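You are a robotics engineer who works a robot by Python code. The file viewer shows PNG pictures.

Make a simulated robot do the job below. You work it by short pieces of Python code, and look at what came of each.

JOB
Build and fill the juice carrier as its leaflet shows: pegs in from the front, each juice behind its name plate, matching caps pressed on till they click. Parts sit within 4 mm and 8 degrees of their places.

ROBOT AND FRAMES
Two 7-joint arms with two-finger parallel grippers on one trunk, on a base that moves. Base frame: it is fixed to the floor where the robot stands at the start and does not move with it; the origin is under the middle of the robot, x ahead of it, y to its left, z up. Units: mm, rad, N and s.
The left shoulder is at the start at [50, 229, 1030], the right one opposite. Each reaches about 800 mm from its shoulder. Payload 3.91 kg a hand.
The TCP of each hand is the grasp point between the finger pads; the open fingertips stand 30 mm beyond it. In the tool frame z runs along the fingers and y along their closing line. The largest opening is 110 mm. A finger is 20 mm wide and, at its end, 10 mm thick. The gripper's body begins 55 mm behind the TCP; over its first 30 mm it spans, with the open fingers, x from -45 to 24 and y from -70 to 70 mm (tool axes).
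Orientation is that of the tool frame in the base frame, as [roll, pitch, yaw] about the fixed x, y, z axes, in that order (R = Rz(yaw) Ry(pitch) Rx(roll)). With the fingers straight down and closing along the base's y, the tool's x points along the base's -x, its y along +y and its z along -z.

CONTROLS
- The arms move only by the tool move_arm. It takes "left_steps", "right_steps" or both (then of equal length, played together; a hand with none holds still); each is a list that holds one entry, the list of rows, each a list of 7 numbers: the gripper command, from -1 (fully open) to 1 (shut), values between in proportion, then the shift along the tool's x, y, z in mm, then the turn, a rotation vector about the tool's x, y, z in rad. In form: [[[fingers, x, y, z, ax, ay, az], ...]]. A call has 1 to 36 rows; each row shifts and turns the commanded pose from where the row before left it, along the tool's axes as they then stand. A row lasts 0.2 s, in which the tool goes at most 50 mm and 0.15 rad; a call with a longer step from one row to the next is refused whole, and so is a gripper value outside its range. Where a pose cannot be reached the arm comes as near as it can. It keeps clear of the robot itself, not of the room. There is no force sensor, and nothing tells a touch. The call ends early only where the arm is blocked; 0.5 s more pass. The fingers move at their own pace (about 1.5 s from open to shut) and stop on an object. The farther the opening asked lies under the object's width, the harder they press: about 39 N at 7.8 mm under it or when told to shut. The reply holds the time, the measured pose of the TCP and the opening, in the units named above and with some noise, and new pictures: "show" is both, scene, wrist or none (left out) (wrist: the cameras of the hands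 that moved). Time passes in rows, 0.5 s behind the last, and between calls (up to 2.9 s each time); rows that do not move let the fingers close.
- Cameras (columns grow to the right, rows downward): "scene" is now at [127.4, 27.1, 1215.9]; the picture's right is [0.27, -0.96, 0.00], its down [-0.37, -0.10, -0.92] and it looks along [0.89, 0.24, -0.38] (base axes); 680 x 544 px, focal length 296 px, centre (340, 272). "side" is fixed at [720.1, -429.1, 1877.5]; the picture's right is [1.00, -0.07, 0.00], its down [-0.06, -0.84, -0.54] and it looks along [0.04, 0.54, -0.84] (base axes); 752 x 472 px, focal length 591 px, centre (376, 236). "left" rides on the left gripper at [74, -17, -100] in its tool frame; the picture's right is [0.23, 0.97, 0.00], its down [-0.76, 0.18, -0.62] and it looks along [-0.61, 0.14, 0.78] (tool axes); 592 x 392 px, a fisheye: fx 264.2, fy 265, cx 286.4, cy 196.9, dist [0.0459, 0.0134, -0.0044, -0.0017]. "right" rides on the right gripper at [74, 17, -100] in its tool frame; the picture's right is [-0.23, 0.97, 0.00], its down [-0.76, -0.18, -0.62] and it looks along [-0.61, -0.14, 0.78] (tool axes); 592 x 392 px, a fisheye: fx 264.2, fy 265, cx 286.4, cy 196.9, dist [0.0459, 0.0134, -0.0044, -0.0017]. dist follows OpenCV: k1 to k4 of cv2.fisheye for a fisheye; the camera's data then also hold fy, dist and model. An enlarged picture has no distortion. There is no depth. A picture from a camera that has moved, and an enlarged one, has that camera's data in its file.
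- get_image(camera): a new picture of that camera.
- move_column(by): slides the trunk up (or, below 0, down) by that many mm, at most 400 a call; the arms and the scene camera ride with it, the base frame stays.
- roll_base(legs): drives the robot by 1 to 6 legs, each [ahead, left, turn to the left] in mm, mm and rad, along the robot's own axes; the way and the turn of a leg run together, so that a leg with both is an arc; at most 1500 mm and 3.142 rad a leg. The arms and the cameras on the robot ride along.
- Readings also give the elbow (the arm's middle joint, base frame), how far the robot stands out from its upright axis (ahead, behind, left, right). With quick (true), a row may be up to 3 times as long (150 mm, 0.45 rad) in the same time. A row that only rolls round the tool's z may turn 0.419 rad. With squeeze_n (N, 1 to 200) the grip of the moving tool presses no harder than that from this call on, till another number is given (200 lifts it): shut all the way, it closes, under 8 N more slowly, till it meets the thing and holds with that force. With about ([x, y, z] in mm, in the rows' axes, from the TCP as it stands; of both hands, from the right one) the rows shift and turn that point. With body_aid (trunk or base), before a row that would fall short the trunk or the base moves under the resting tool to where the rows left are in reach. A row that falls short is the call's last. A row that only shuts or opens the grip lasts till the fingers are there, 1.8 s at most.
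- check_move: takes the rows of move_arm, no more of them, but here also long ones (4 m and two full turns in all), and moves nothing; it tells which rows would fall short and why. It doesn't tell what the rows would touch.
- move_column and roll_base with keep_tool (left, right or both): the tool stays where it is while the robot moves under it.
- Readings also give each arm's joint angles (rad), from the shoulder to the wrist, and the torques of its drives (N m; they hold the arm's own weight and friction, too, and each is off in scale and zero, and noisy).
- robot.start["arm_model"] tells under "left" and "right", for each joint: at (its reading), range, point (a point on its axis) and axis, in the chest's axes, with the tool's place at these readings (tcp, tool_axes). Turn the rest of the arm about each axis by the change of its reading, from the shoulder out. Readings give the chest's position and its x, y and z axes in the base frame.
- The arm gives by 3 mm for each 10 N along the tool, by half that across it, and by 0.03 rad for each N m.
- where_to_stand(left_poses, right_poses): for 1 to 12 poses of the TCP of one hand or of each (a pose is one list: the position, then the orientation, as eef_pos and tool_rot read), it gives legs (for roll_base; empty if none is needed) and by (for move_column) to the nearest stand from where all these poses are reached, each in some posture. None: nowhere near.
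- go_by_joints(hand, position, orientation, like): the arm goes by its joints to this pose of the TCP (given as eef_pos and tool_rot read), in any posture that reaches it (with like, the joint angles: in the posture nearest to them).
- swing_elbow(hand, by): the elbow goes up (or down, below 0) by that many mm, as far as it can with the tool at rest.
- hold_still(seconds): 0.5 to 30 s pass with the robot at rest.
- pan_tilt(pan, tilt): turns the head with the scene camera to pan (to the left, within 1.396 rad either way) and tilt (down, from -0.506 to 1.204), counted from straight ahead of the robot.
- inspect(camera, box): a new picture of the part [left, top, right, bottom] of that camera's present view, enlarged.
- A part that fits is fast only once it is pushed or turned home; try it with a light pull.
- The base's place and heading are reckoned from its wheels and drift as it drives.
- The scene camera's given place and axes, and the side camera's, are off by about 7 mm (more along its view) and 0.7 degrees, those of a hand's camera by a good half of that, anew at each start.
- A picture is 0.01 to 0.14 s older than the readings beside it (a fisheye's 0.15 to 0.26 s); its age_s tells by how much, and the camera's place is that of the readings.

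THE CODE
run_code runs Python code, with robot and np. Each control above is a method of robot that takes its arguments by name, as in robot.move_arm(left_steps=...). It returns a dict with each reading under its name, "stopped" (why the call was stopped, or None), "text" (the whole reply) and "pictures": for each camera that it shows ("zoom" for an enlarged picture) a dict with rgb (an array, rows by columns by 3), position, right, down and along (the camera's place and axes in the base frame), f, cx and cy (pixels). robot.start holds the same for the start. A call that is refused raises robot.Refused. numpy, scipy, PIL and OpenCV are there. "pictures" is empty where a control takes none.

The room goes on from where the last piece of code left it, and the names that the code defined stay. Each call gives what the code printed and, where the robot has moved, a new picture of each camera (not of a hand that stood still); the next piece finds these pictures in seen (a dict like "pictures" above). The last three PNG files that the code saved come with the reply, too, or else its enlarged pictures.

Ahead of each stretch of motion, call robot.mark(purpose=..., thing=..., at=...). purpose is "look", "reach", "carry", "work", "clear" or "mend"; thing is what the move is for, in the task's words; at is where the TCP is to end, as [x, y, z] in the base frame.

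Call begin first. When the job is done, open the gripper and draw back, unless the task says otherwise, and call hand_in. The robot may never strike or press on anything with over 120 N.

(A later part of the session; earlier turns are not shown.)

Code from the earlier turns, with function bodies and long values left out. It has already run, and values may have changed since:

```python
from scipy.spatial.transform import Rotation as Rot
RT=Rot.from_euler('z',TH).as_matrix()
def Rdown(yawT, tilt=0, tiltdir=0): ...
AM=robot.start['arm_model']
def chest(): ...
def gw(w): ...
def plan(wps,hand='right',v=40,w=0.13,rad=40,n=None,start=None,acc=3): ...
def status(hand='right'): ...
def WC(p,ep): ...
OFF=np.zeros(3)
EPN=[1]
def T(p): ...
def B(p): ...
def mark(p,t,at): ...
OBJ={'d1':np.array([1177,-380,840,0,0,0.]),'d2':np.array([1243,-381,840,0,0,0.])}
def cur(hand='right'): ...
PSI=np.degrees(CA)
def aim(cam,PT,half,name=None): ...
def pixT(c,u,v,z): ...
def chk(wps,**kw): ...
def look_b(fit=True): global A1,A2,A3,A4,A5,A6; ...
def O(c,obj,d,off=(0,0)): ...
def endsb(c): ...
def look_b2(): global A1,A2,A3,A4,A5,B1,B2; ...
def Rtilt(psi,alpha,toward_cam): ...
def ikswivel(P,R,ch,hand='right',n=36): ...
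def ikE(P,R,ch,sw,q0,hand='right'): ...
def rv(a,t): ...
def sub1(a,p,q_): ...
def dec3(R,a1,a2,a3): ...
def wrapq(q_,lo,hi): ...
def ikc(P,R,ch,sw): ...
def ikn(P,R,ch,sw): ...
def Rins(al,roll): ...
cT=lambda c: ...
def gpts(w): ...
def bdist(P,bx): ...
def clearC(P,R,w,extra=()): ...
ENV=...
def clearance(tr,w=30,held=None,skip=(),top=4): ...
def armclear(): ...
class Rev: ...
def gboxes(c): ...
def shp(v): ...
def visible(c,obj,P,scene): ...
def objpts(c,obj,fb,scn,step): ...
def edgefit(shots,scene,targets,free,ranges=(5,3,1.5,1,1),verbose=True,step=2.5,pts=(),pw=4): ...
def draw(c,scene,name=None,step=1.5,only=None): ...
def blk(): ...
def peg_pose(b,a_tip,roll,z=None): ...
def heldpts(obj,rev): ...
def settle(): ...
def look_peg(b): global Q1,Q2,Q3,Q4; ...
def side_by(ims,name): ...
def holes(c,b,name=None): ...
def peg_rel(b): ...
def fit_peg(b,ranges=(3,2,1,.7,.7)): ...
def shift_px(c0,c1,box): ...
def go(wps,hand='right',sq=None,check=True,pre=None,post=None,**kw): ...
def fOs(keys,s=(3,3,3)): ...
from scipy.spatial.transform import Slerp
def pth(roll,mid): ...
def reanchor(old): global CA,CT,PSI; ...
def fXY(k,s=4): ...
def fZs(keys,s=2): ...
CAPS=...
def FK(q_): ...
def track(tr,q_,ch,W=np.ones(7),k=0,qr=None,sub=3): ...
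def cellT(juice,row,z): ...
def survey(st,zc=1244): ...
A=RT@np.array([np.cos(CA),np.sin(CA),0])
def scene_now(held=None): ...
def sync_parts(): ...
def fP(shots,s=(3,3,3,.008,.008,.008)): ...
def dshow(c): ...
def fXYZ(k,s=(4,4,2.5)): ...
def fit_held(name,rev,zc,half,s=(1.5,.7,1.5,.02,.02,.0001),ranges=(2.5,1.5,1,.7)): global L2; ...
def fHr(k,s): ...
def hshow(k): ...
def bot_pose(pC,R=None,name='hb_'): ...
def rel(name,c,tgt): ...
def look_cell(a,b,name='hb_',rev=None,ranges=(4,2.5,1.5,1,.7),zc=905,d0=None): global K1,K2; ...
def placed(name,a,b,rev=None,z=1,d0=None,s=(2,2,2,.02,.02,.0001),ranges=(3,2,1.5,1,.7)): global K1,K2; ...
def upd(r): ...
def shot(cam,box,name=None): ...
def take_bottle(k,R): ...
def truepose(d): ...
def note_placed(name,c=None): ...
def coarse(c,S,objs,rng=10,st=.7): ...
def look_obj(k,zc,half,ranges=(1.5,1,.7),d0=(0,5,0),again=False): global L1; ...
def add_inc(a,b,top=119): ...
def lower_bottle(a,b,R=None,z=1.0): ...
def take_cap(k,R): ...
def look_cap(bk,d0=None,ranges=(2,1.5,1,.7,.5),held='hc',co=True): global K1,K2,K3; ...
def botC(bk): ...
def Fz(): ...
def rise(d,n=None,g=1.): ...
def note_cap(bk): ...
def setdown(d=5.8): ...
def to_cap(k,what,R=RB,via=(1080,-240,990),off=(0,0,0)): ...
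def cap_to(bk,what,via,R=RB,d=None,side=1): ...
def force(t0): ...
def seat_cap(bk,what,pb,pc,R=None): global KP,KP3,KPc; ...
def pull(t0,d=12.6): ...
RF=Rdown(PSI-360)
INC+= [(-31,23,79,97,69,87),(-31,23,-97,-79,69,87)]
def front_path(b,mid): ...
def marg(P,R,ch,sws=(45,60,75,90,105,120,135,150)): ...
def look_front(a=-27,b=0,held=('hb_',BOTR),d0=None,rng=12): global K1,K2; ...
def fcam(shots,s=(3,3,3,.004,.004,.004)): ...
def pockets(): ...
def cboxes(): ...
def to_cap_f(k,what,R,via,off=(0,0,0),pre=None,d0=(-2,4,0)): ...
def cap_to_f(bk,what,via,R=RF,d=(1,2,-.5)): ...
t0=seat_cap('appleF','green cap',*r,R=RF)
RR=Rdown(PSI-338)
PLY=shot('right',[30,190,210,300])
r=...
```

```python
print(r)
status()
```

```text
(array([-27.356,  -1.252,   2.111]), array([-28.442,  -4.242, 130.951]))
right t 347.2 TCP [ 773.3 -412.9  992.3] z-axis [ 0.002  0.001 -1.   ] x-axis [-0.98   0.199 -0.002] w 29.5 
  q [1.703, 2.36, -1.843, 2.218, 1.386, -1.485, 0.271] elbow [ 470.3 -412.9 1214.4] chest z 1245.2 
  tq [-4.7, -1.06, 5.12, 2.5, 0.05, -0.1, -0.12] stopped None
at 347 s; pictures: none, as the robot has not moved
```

```python
t0=seat_cap('carrotF','red cap',*r,R=RF)
if t0 is not None: pull(t0)
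```

```text
right t 347.9 TCP [ 772.6 -411.8  985.3] z-axis [ 0.003 -0.003 -1.   ] x-axis [-0.976  0.216 -0.004] w 29.5 
  q [1.703, 2.353, -1.871, 2.217, 1.372, -1.463, 0.288] elbow [ 475.  -413.2 1214. ] chest z 1245.2 
  tq [-4.8, -1.78, 5.03, 2.3, -0.01, -0.05, -0.11] stopped None
  rows 3 miss [-2.  -0.9  1.6] rot [-0.15 -0.29 -0.28]
  true-read [ 1.4  0.8 -0. ] [0.3  0.08 0.41] true TCP [ 774.  -411.1  985.5]
  bottle [-27.36  -1.26   2.19]
  held hc [-1.19  0.14 31.08] axis lean (x,y) deg [ 0.12 -0.08]
  in carrier [-28.15  -2.31 124.22] err [-0.79 -1.06] lean (a,b) deg [-0.2 -0.2]
  cap base over bottle foot 122.04
right t 350.2 TCP [ 772.8 -410.9  974.1] z-axis [-0.009 -0.005 -1.   ] x-axis [-0.975  0.222  0.008] w 29.5 
  q [1.696, 2.335, -1.918, 2.208, 1.342, -1.429, 0.311] elbow [ 477.3 -416.6 1212.4] chest z 1245.2 
  tq [-4.96, -0.87, 4.81, 2.13, 0.03, -0.08, -0.17] stopped None
  rows 7 miss [-2.  -0.5  0.7] rot [-0.26  0.4  -0.63]
F at 110: 1.1
right t 351.8 TCP [ 774.7 -410.2  969.7] z-axis [-0.007 -0.008 -1.   ] x-axis [-0.975  0.222  0.005] w 29.5 
  q [1.728, 2.33, -1.958, 2.196, 1.316, -1.424, 0.311] elbow [ 480.7 -418.8 1207.9] chest z 1248.5 
  tq [-5.38, -2.18, 0.78, 1.78, 0.1, 0.49, -0.07] stopped None
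  rows 7 miss [2.  0.7 7.8] rot [-0.15 -0.13 -0.04]
moved 4.5 F 12.6
  true-read [ 1.   0.7 -2.1] [0.32 0.04 0.41] true TCP [ 775.8 -409.4  967.5]
  bottle [-27.61  -0.93   2.28]
  held hc [-1.24  0.09 31.2 ] axis lean (x,y) deg [ 0.13 -0.13]
  in carrier [-26.97  -0.62 106.13] err [0.64 0.31] lean (a,b) deg [0.3  0.13]
  cap base over bottle foot 103.85
right t 353.9 TCP [ 774.5 -410.6  974.4] z-axis [-0.009 -0.006 -1.   ] x-axis [-0.975  0.222  0.007] w 29.5 
  q [1.717, 2.334, -1.932, 2.204, 1.333, -1.44, 0.312] elbow [ 479.2 -415.6 1214.2] chest z 1249.1 
  tq [-4.63, -1.16, 5.62, 3.0, 0.11, -0.24, -0.17] stopped None
  rows 6 miss [-1.3 -1.2 -5.7] rot [-0.17  0.02 -0.41]
rose 4.8 F -3.0
at 354 s; pictures: scene, right, side, a.png, b.png, c.png
```

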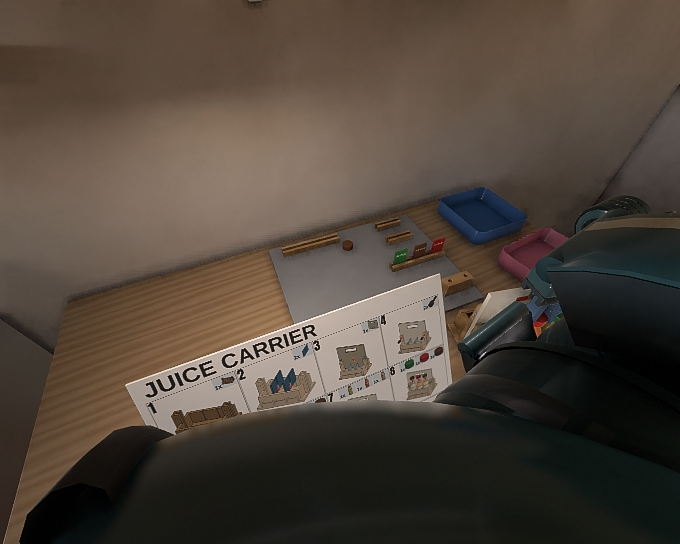

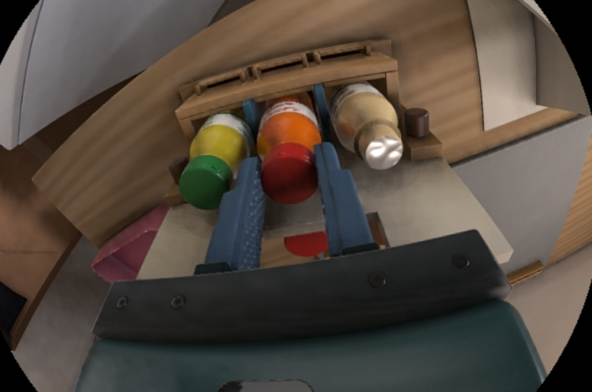

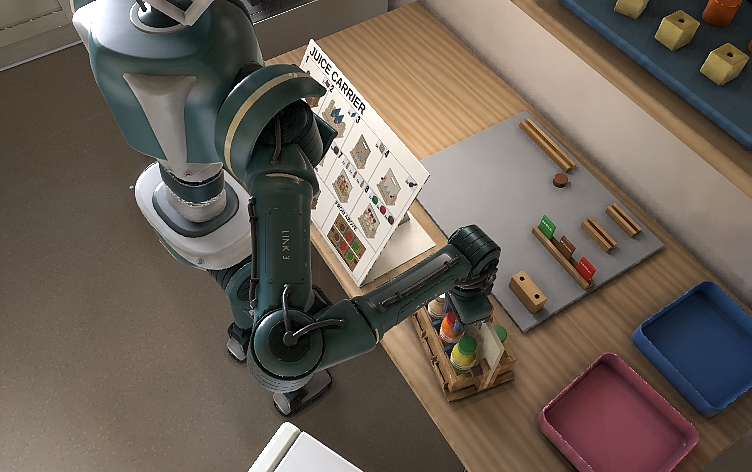

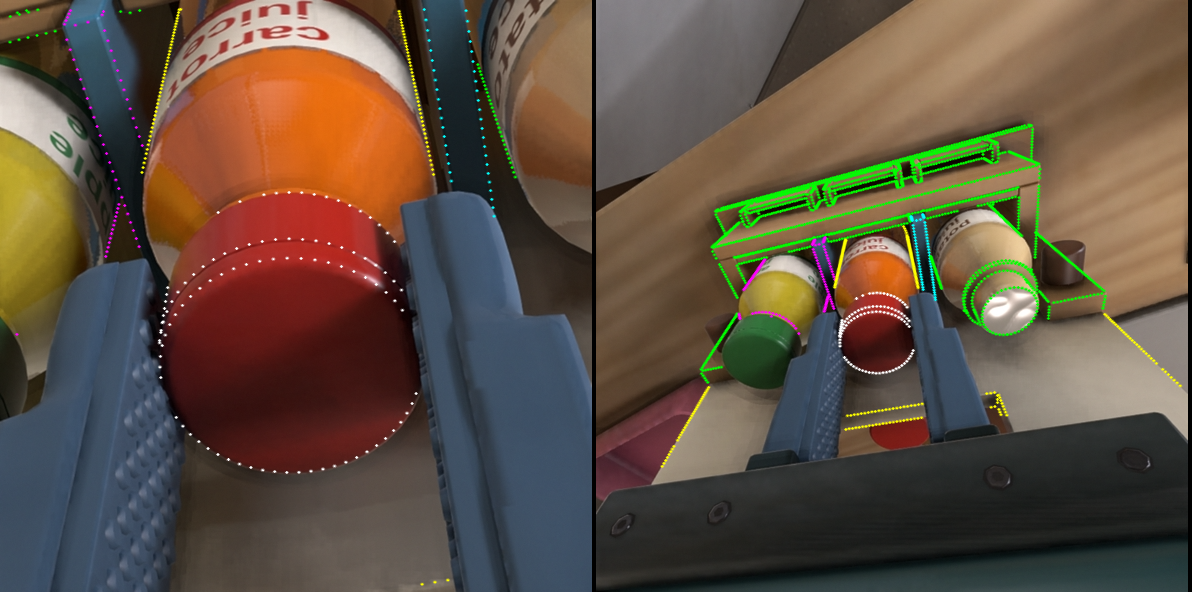

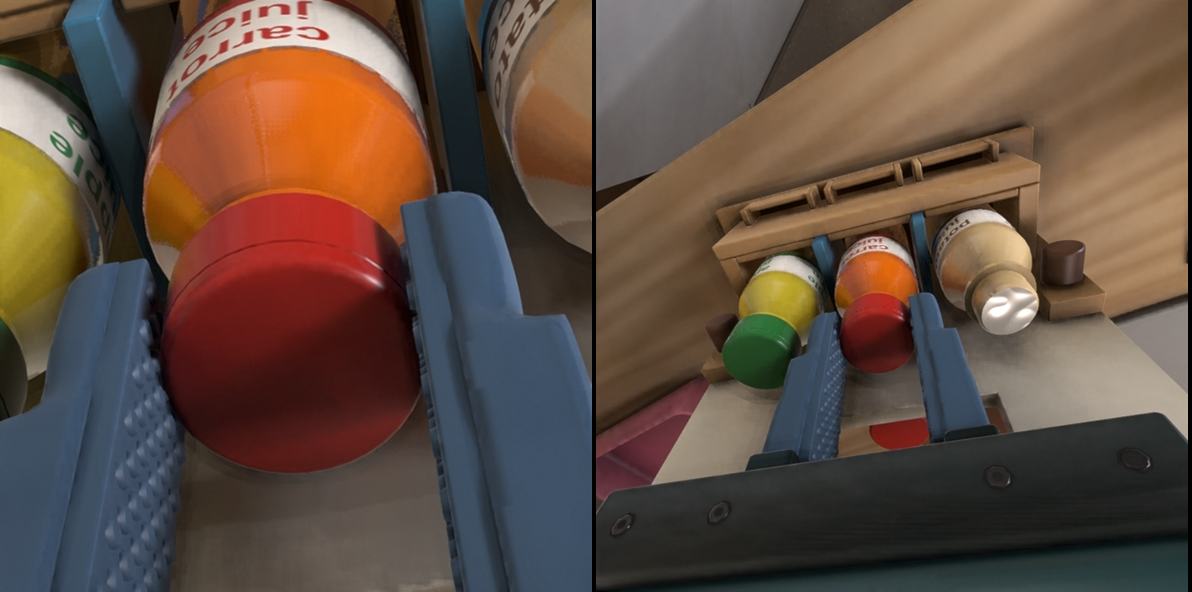

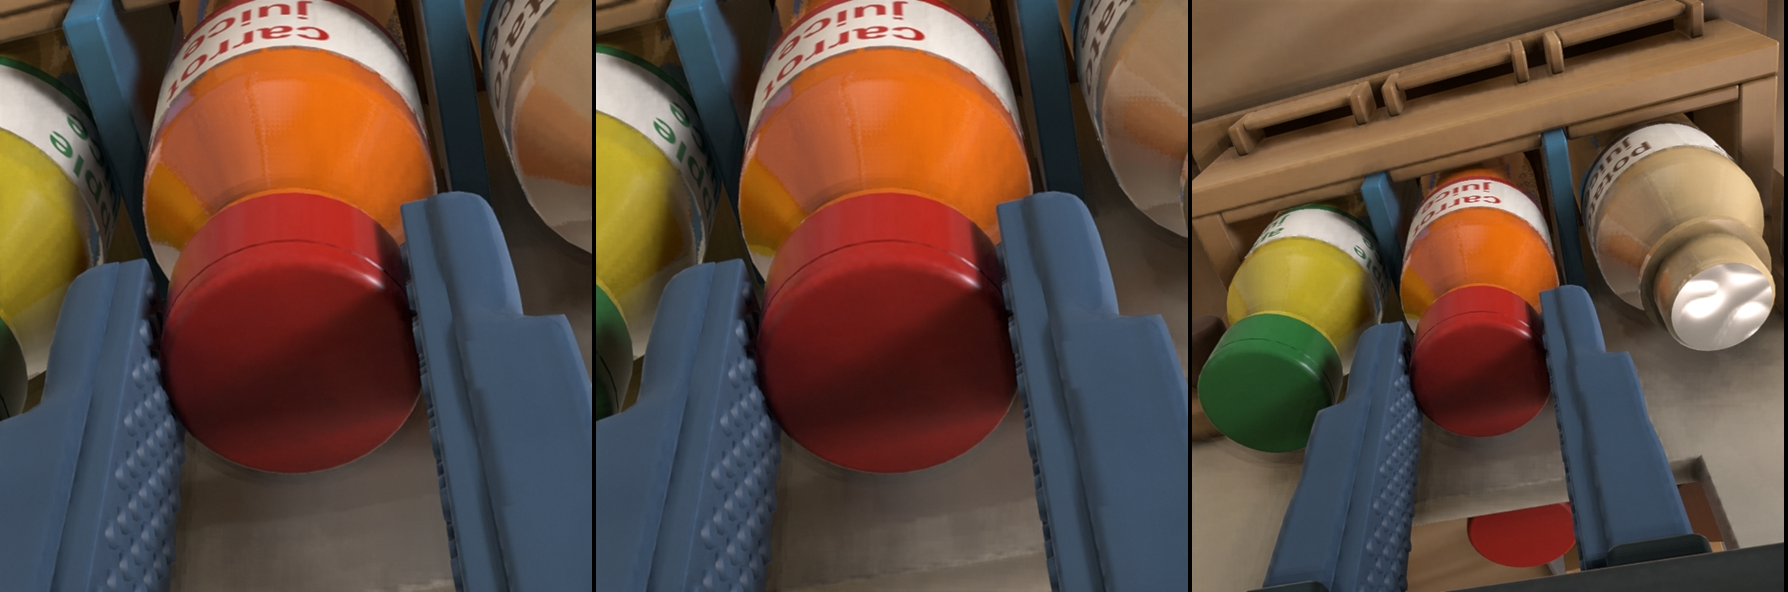

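```python
note_cap('carrotF');mark('clear','red cap',T(cur()[0])-[0,0,5.8]);setdown(5.8);cur();truepose((1.5,1,-.7))
status()
print(OBJ['brown2'],CAPS)
```

```text
right t 355.3 TCP [ 775.  -410.2  968.5] z-axis [-0.01  -0.007 -1.   ] x-axis [-0.975  0.223  0.008] w 37.4 
  q [1.716, 2.334, -1.953, 2.199, 1.319, -1.417, 0.312] elbow [ 479.2 -415.6 1214.2] chest z 1249.2 
  tq [-4.73, -1.38, 5.05, 2.59, 0.06, -0.12, -0.09] stopped None
[1214.131 -225.141  832.5      0.       0.       0.   ] {'brown2': (1214, -232)}
at 355 s; pictures: scene, right, side
```

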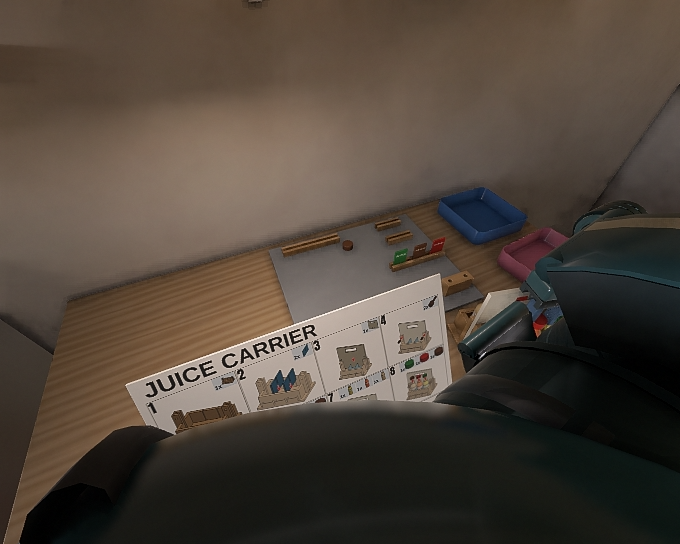

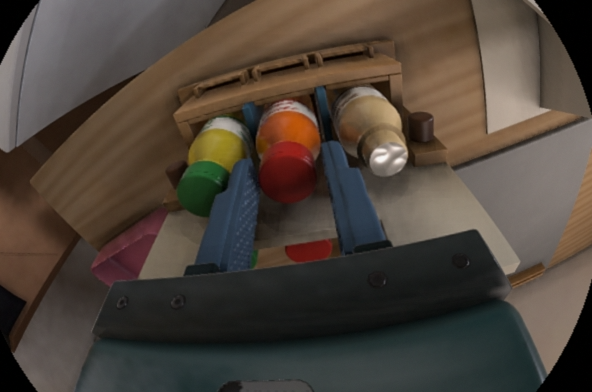

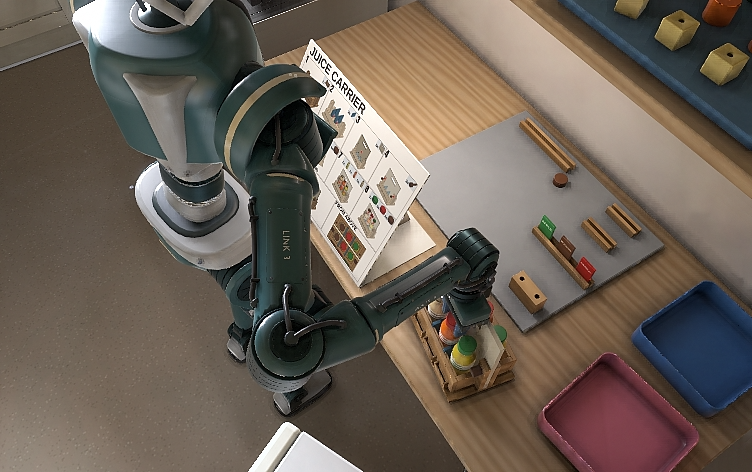

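```python
Rb2=Rtilt(PSI-360,8,-1);print(np.round(RT.T@Rb2,3))
print(ENV)
P,R0=cur();k='brown2';off=(3,-5,0);via=(950,-365,1090)
Pg=B(OBJ[k][:3]+[0,0,8]+np.array(off))-Rb2@np.array([0,0,50.]);Rm=Slerp([0,1],Rot.from_matrix([R0,Rb2]))(.75).as_matrix()
wps=[(P+[0,0,22],R0,None,5,14),(np.r_[(P-4*A)[:2],1070],R0,gw(42),22),(B(via),Rm,gw(48),70),(Pg+[0,0,45]-RT@[6,3,0],Rb2,None,25,38),(Pg,Rb2,None,0,25)]
clearance(plan(wps)[2:],48,top=6)
print(chk(wps+[(Pg+Rb2@[0,0,25],Rb2,None,0,25)]))
print(marg(Pg+Rb2@[0,0,25],Rb2,chest()))
```

```text
[[-0.968  0.211  0.136]
 [ 0.209  0.978 -0.029]
 [-0.139 -0.    -0.99 ]]
{'table': (682, 1320, -810, 500, 790, 822.5), 'mat': (920, 1290, -470, -12, 820, 832), 'pink': (810, 1075, -800, -585, 820, 877), 'blue': (1050, 1275, -790, -580, 820, 877), 'plates': (1078, 1102, -468, -300, 830, 895), 'block': (953, 983, -447, -372, 830, 868), 'wall': (1345, 1400, -1000, 1000, 0, 2000), 'shelf': (883, 1345, -760, 900, 1412, 1600), 'washer': (250, 660, -900, -385, 0, 862), 'leaflet0': (705, 860, -214, 200, 822, 866), 'leaflet1': (729, 860, -214, 200, 822, 910), 'leaflet2': (753, 860, -214, 200, 822, 954), 'leaflet3': (777, 860, -214, 200, 822, 998), 'leaflet4': (801, 860, -214, 200, 822, 1042), 'leaflet5': (825, 858, -214, 200, 822, 1086), 'strut0': (850, 915, -205, 200, 822, 860), 'strut1': (850, 895, -190, 200, 822, 950), 'strut2': (840, 875, -190, 200, 822, 1040)}
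  clear 19 [(('fing+', 'carrier'), 13, 0), (('fing-', 'carrier'), 14, 0), (('tip+', 'carrier'), 14, 0), (('tip-', 'carrier'), 15, 0), (('tip+', 'mat'), 27, 18), (('tip-', 'mat'), 27, 18)]
every row is in reach
45:0.56(q4) 60:0.56(q4) 75:0.56(q4) 90:0.56(q4) 105:0.56(q4) 120:0.52(q3) 135:0.23(q3) 150:-0.04(q3)
at 355 s; pictures: scene, side
```

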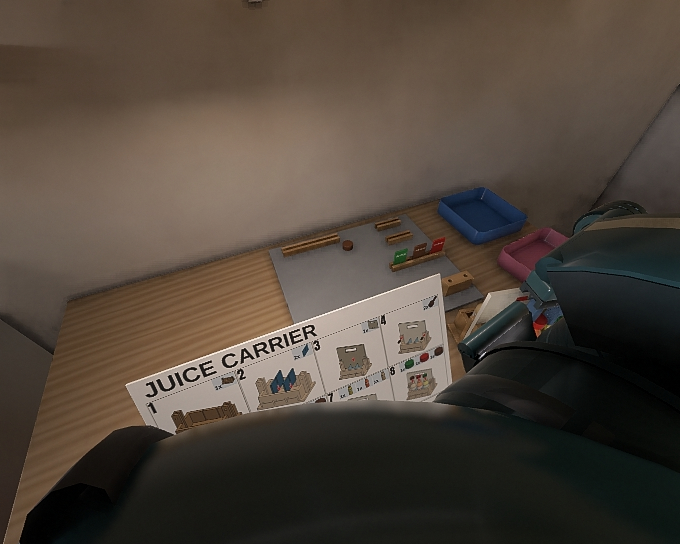

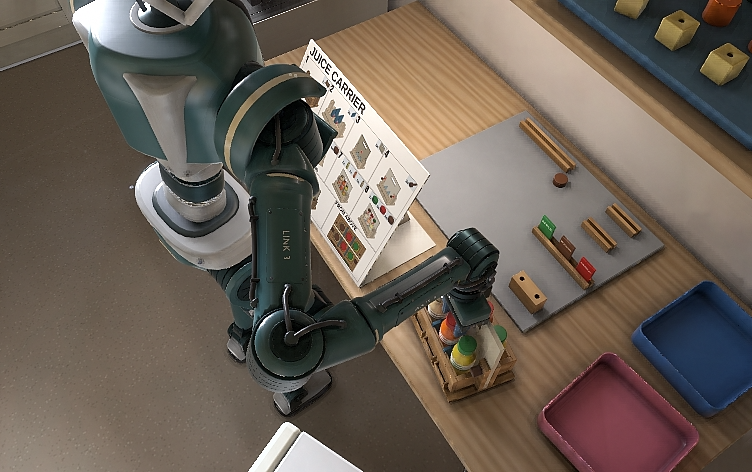

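```python
def armcl(P,R,sw,ch=None):
    ch=ch or chest();o=ikc(P,R,ch,np.radians(sw))
    if not o: return None
    E=o[0][1];W=P-190*R[:,2];S=ch[0]+ch[1]@AM['right']['point'][1];out=[np.round(T(E))]
    for nm,a,b,rad in [('forearm',E,W,48),('upper',S,E,60)]:
        Q=np.linspace(a,b,30);d={k:bdist((Q-OFF)@RT,bx)-rad for k,bx in ENV.items()};d['board']=bdist(WC(Q,EPN[0]),INC[0])-rad
        out.append([(k,round(v)) for k,v in sorted(d.items(),key=lambda x:x[1])[:1]])
    return out
for sw in (45,60,75,90,105,120):
    print(sw,'now',armcl(P,R0,sw),'end',armcl(Pg+Rb2@[0,0,25],Rb2,sw))
```

```text
45 now [array([ 520., -330., 1023.]), [('board', 95)], [('washer', 110)]] end [array([ 892., -234., 1103.]), [('leaflet5', -6)], [('leaflet5', -26)]]
60 now [array([ 492., -364., 1075.]), [('board', 101)], [('washer', 154)]] end [array([ 895., -245., 1116.]), [('leaflet5', 9)], [('leaflet5', -10)]]
75 now [array([ 478., -393., 1136.]), [('board', 102)], [('leaflet5', 193)]] end [array([ 899., -253., 1132.]), [('leaflet5', 25)], [('leaflet5', 6)]]
90 now [array([ 479., -415., 1201.]), [('board', 102)], [('leaflet5', 193)]] end [array([ 905., -256., 1150.]), [('leaflet5', 42)], [('leaflet5', 22)]]
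105 now [array([ 497., -427., 1266.]), [('board', 102)], [('leaflet5', 193)]] end [array([ 911., -255., 1167.]), [('leaflet5', 57)], [('leaflet5', 37)]]
120 now [array([ 529., -431., 1327.]), [('board', 102)], [('leaflet5', 193)]] end [array([ 918., -248., 1183.]), [('leaflet5', 71)], [('leaflet5', 50)]]
at 355 s; pictures: none, as the robot has not moved
```

```python
mark('reach','brown cap',T(Pg+Rb2@[0,0,25]))
w2=wps[:3]+[(Pg+[0,0,45]-RT@[6,3,0],Rb2,None,0,38)]
go(w2);armclear()
```

```text
right t 359.6 TCP [1201.1 -233.8  934.2] z-axis [ 0.134 -0.029 -0.99 ] x-axis [-0.967  0.214 -0.138] w 47.5 
  q [1.412, 0.768, -1.731, 0.915, 1.573, -1.169, 0.569] elbow [ 896.7 -302.1 1207. ] chest z 1248.6 
  tq [13.01, 1.24, 4.13, 0.92, -0.08, 0.1, -0.1] stopped None
  rows 19 miss [-3.2 -2.2 -0.8] rot [ 0.06  0.08 -0.28]
  forearm [('leaflet5', 105), ('wall', 121)]  upper [('leaflet5', 80), ('leaflet4', 122)]
at 360 s; pictures: scene, right, side
```

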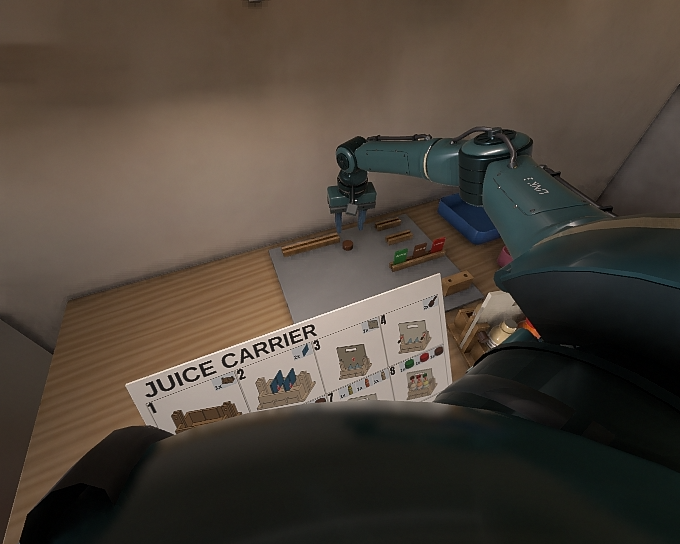

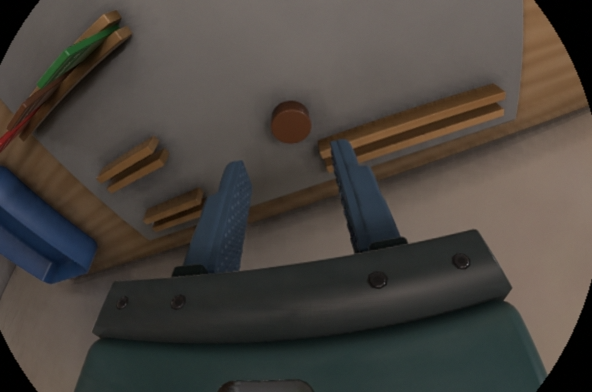

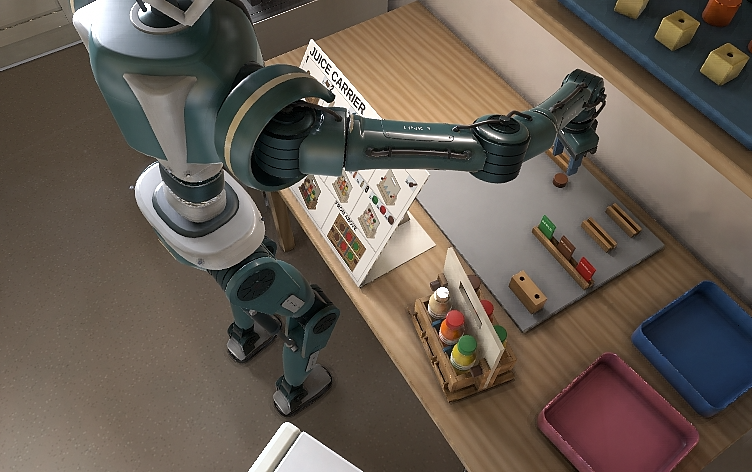

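```python
look_obj('brown2',10,45,d0=(-2,8,0))
PLZ=aim('right',[1089,-350,870],70)
PLZ['_d']=L1['_d'] if '_d' in L1 else None
side_by([PLZ['rgb']],'b.png')
print(L1.keys())
```

```text
[('right', 'brown2', 206, 0.1)]
  true-read [-1.7  9.9  1.9] [ 0. -0.  0.] true TCP [1199.7 -223.7  936. ]
brown2 in tool [  0.2   1.7 104.5]
dict_keys(['position', 'right', 'down', 'along', 'f', 'cx', 'cy', 'age_s', 'rgb', 'cam', 'tcp', 'box', 'w', 'ep', '_o', '_d', ('g', 2.0)])
at 360 s; pictures: scene, side, a.png, b.png
```

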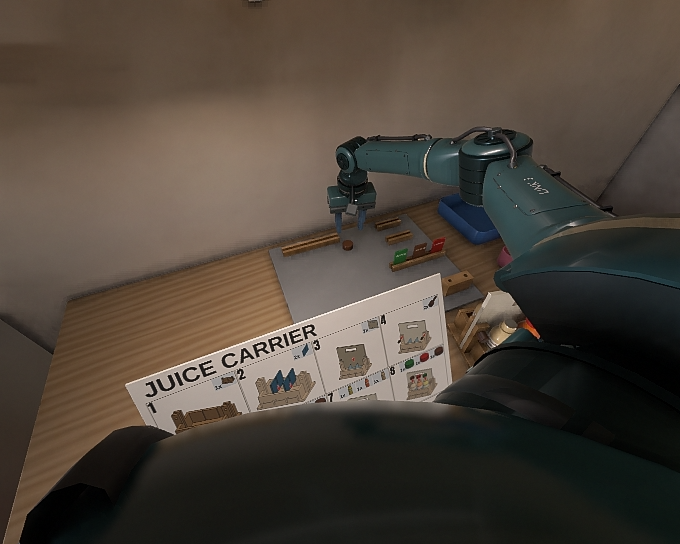

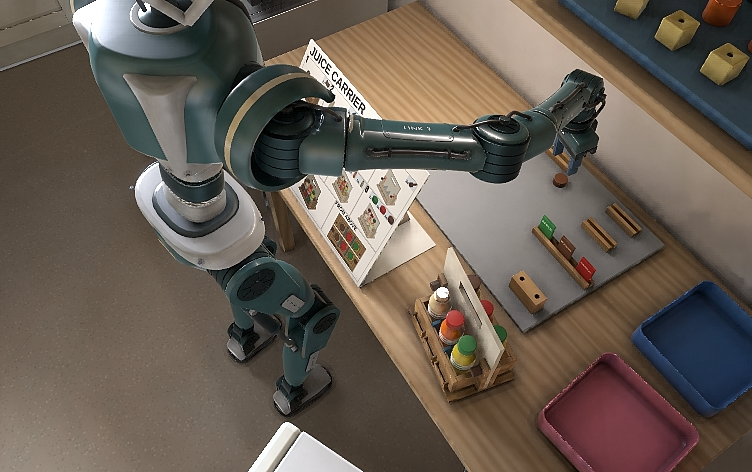

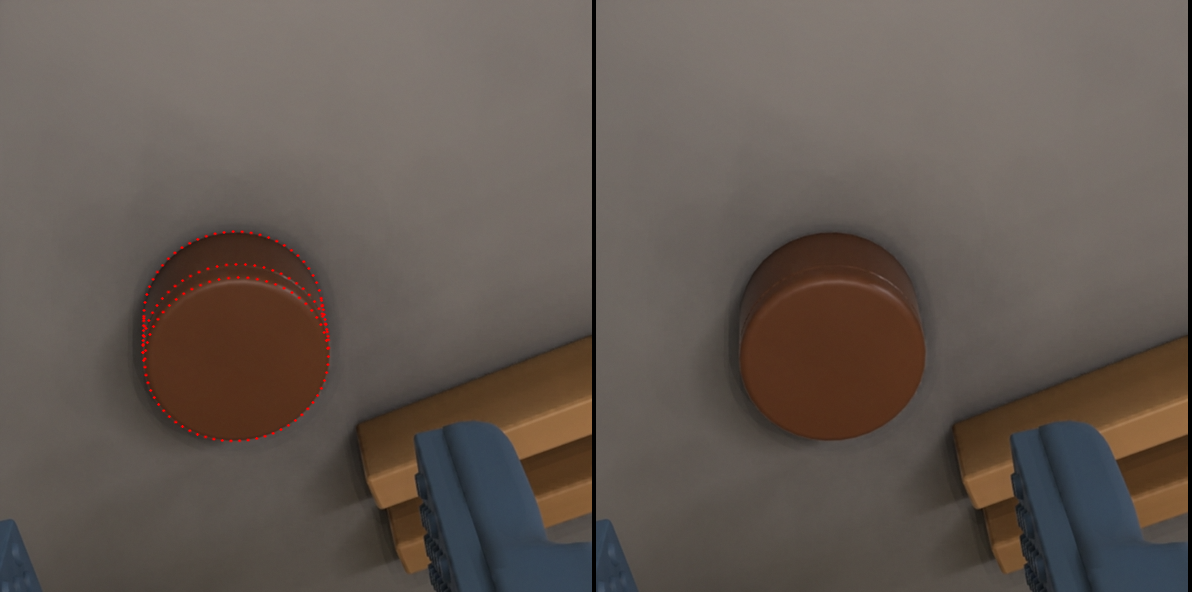

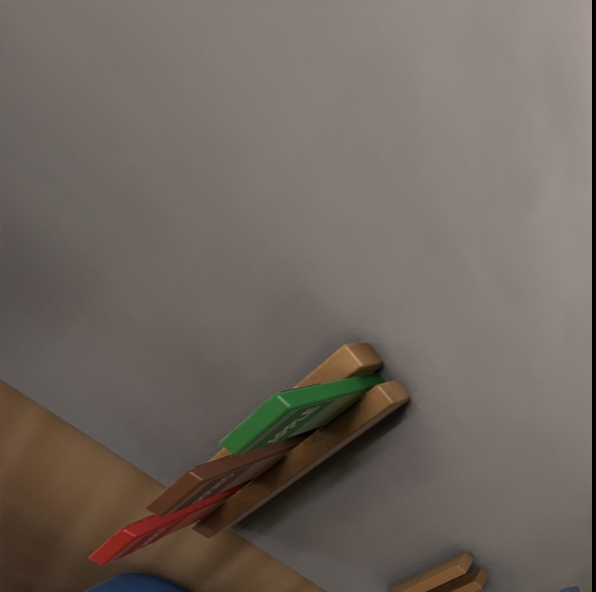

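```python
fP([PLZ])[1](L1['_d']) if False else None
PLZ.pop('_d',None);fP([PLZ])[1](L1['_d'].copy())
Pg=B(OBJ['brown2'][:3]+[0,0,8])-Rb2@np.array([0,0,25.2])
go([(Pg+[0,0,22],Rb2,None,0,25)]);armclear();look_obj('brown2',10,32,d0=(-2,10,1))
```

```text
right t 361.3 TCP [1216.  -231.2  888.2] z-axis [ 0.143 -0.028 -0.989] x-axis [-0.968  0.204 -0.145] w 47.5 
  q [1.302, 0.644, -1.695, 0.684, 1.592, -1.094, 0.454] elbow [ 907.  -268.8 1175.5] chest z 1248.6 
  tq [13.39, 2.02, 3.44, 0.69, -0.04, 0.09, -0.04] stopped None
  rows 4 miss [ 5.3 -6.8  0.7] rot [ 0.03 -0.38  0.3 ]
  forearm [('leaflet5', 68), ('leaflet4', 104)]  upper [('leaflet5', 47), ('leaflet4', 88)]
   [('right', 'brown2', 219, 0.06)]
  true-read [-4.1  8.9  0.3] [ 0. -0.  0.] true TCP [1212.  -222.3  888.4]
brown2 in tool [ 5.5 -2.4 55.7]
at 362 s; pictures: scene, right, side, a.png
```

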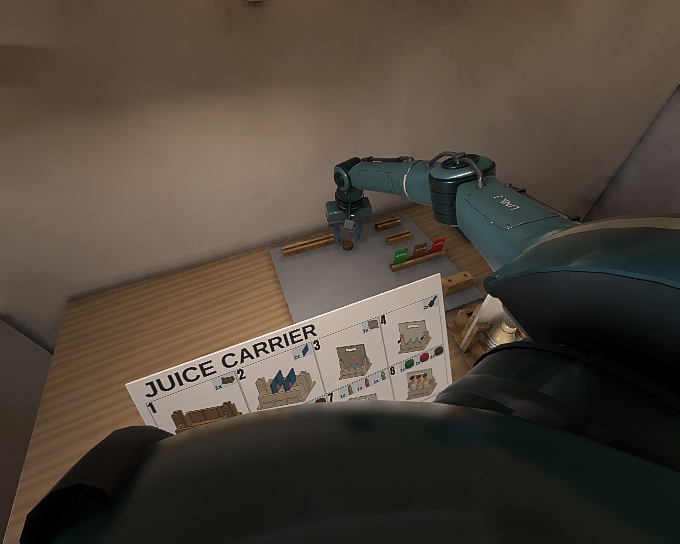

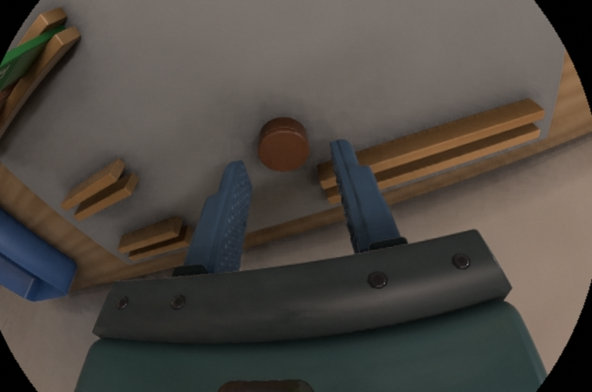

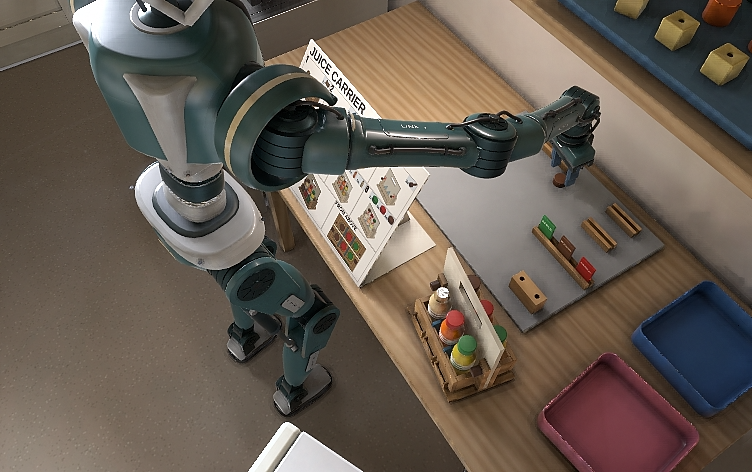

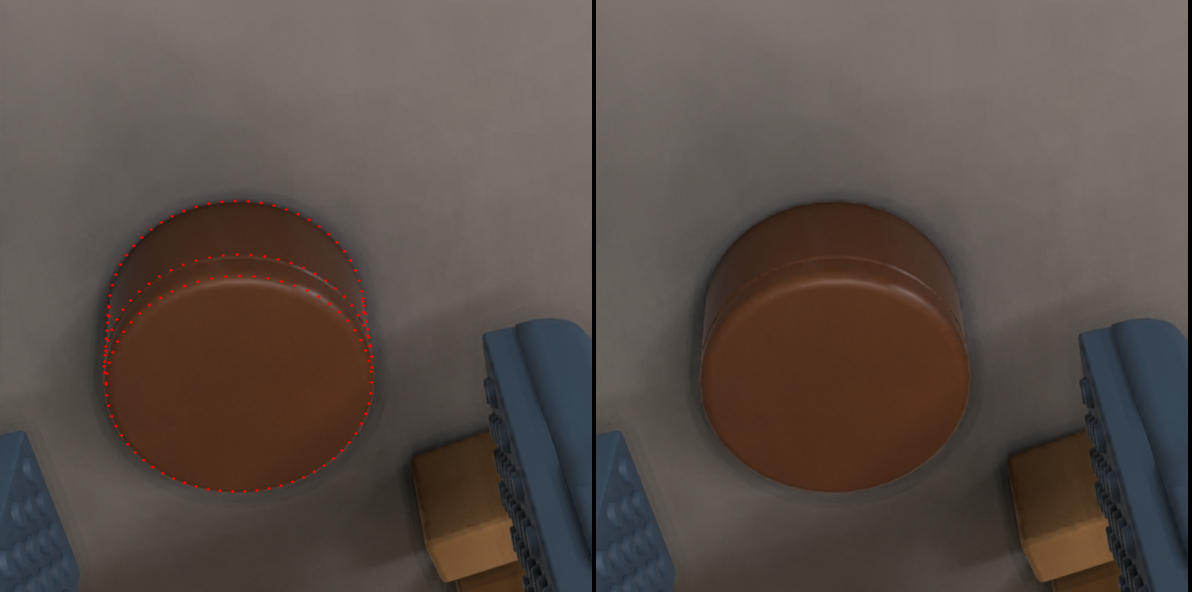

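```python
for z in (832.5,845,850,855):
    print(z,np.round(pixT(L1,416,455,z),1),np.round(pixT(L1,447,580,z),1))
G=gpts(48);print([np.round(T(p@Rb2.T+Pg),0) for p in (G[0].max(0),G[0].min(0))]); W=G[0]@Rb2.T+Pg;Q=(W-OFF)@RT;print(Q.min(0),Q.max(0))
```

```text
832.5 [1244.5 -212.8  832.5] [1269.  -216.9  832.5]
845 [1234.1 -210.6  845. ] [1256.4 -214.2  845. ]
850 [1230.  -209.6  850. ] [1251.4 -213.2  850. ]
855 [1225.8 -208.7  855. ] [1246.4 -212.1  855. ]
[array([1212., -190.,  834.]), array([1227., -203.,  857.])]
[1207.441 -203.908  834.355] [1231.63  -189.372  856.944]
at 362 s; pictures: none, as the robot has not moved
```

```python
ok=take_cap('brown2',Rb2);armclear();print(ok)
cur();truepose((-3,9,0));P,R0=cur();pb=botC('potatoF');print(pb)
Ph,Rh=bot_pose(pb+[-2,0,131],Rb2,name='hc');print(T(Ph),np.round(RT.T@Rh,3))
for dz in (0,-27):
    print(marg(Ph+[0,0,dz],Rh,chest()), np.linalg.norm(Ph+[0,0,dz]-190*Rh[:,2]-(chest()[0]+chest()[1]@AM['right']['point'][1])))
for sw in (75,90,105): print(sw,armcl(Ph,Rh,sw))
```

```text
right t 363.8 TCP [1213.8 -235.8  864.7] z-axis [ 0.134 -0.026 -0.991] x-axis [-0.967  0.215 -0.136] w 29.7 
  q [1.251, 0.6, -1.67, 0.588, 1.606, -1.068, 0.408] elbow [ 906.  -260.6 1159.9] chest z 1248.6 
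  tq [13.27, 1.73, 2.94, 0.59, 0.01, 0.09, -0.1] stopped None
  rows 6 miss [  3.1 -11.4  -0.7] rot [ 0.25  0.13 -0.35]
   [('right', 'hc', 176, 0.1)]
  held hc [ 0.91  0.16 33.15] axis lean (x,y) deg [-8.02  0.  ]
  forearm [('leaflet5', 52), ('leaflet4', 87)]  upper [('leaflet5', 32), ('leaflet4', 73)]
True
[-29.006  51.979   2.278]
[ 780.2 -356.8  996.4] [[-0.968  0.211  0.137]
 [ 0.209  0.978 -0.029]
 [-0.14   0.    -0.99 ]]
45:-0.15(q2) 60:-0.04(q2) 75:0.07(q2) 90:0.07(q4) 105:0.07(q4) 120:0.07(q4) 135:0.07(q4) 150:0.07(q4) 245.91650367665352
45:-0.22(q2) 60:-0.09(q2) 75:0.04(q2) 90:0.10(q4) 105:0.10(q4) 120:0.10(q4) 135:0.10(q4) 150:0.10(q4) 254.28749414941782
75 [array([ 458., -383., 1144.]), [('leaflet5', 135)], [('leaflet5', 193)]]
90 [array([ 460., -404., 1213.]), [('leaflet5', 135)], [('leaflet5', 193)]]
105 [array([ 478., -416., 1283.]), [('leaflet5', 135)], [('leaflet5', 193)]]
at 364 s; pictures: scene, right, side, a.png
```

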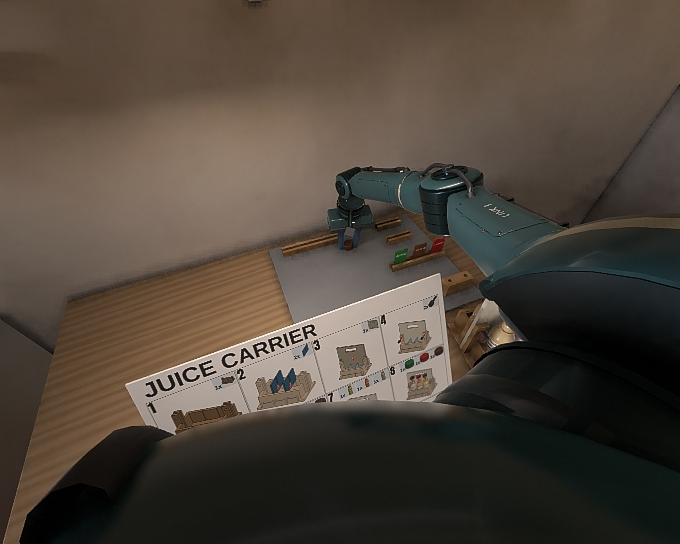

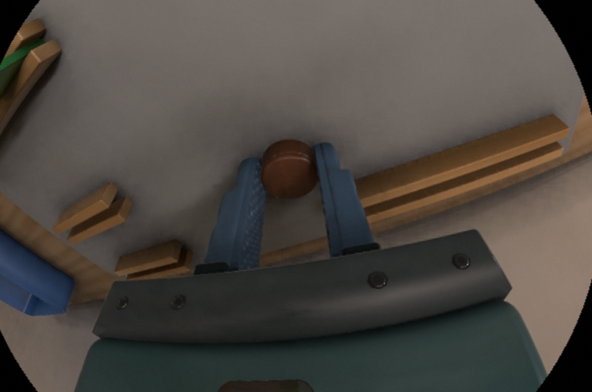

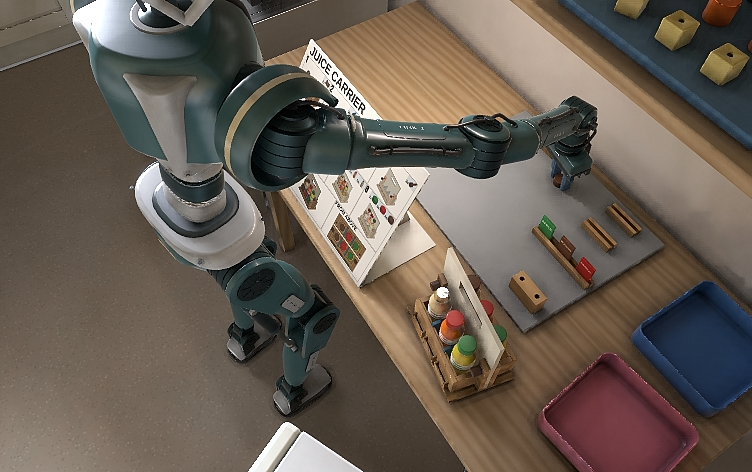

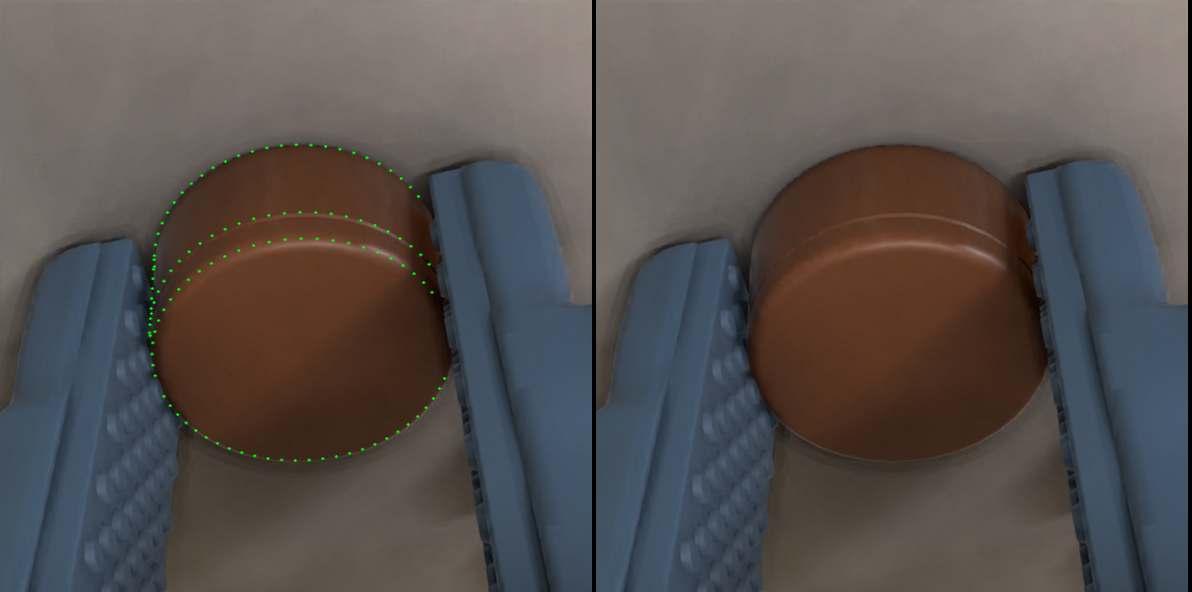

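```python
r=cap_to_f('potatoF','brown cap',(1010,-350,1060),R=Rb2,d=(0,5,-.5))
```

```text
clear 19 [(('held', 'carrier'), 11, 18), (('tip-', 'carrier'), 16, 18), (('tip+', 'carrier'), 16, 18), (('fing-', 'carrier'), 18, 18)]
right t 368.9 TCP [ 780.2 -362.1  997.5] z-axis [ 0.129 -0.031 -0.991] x-axis [-0.97   0.205 -0.133] w 29.5 
  q [1.724, 2.414, -1.895, 2.429, 1.267, -1.393, 0.44] elbow [ 459.3 -405.5 1208.2] chest z 1249.0 
  tq [-4.87, -1.86, 4.64, 2.38, -0.02, 0.04, -0.13] stopped None
  rows 21 miss [-0.  -5.3  1.1] rot [-0.11  0.44  0.21]
  forearm [('board', 136), ('leaflet5', 139)]  upper [('leaflet5', 193), ('leaflet4', 208)]
  true-read [ 0.8  1.8 -1.1] [ 0.21 -0.09  0.38] true TCP [ 781.2 -360.4  996.7]
  bottle [-29.11  52.24   2.04]
  held hc [ 0.81  0.22 33.16] axis lean (x,y) deg [-8.04  0.  ]
  in carrier [-29.43  48.79 133.51] err [-0.32 -3.46] lean (a,b) deg [ 0.36 -0.03]
  cap base over bottle foot 131.47
at 369 s; pictures: scene, right, side, a.png, b.png
```

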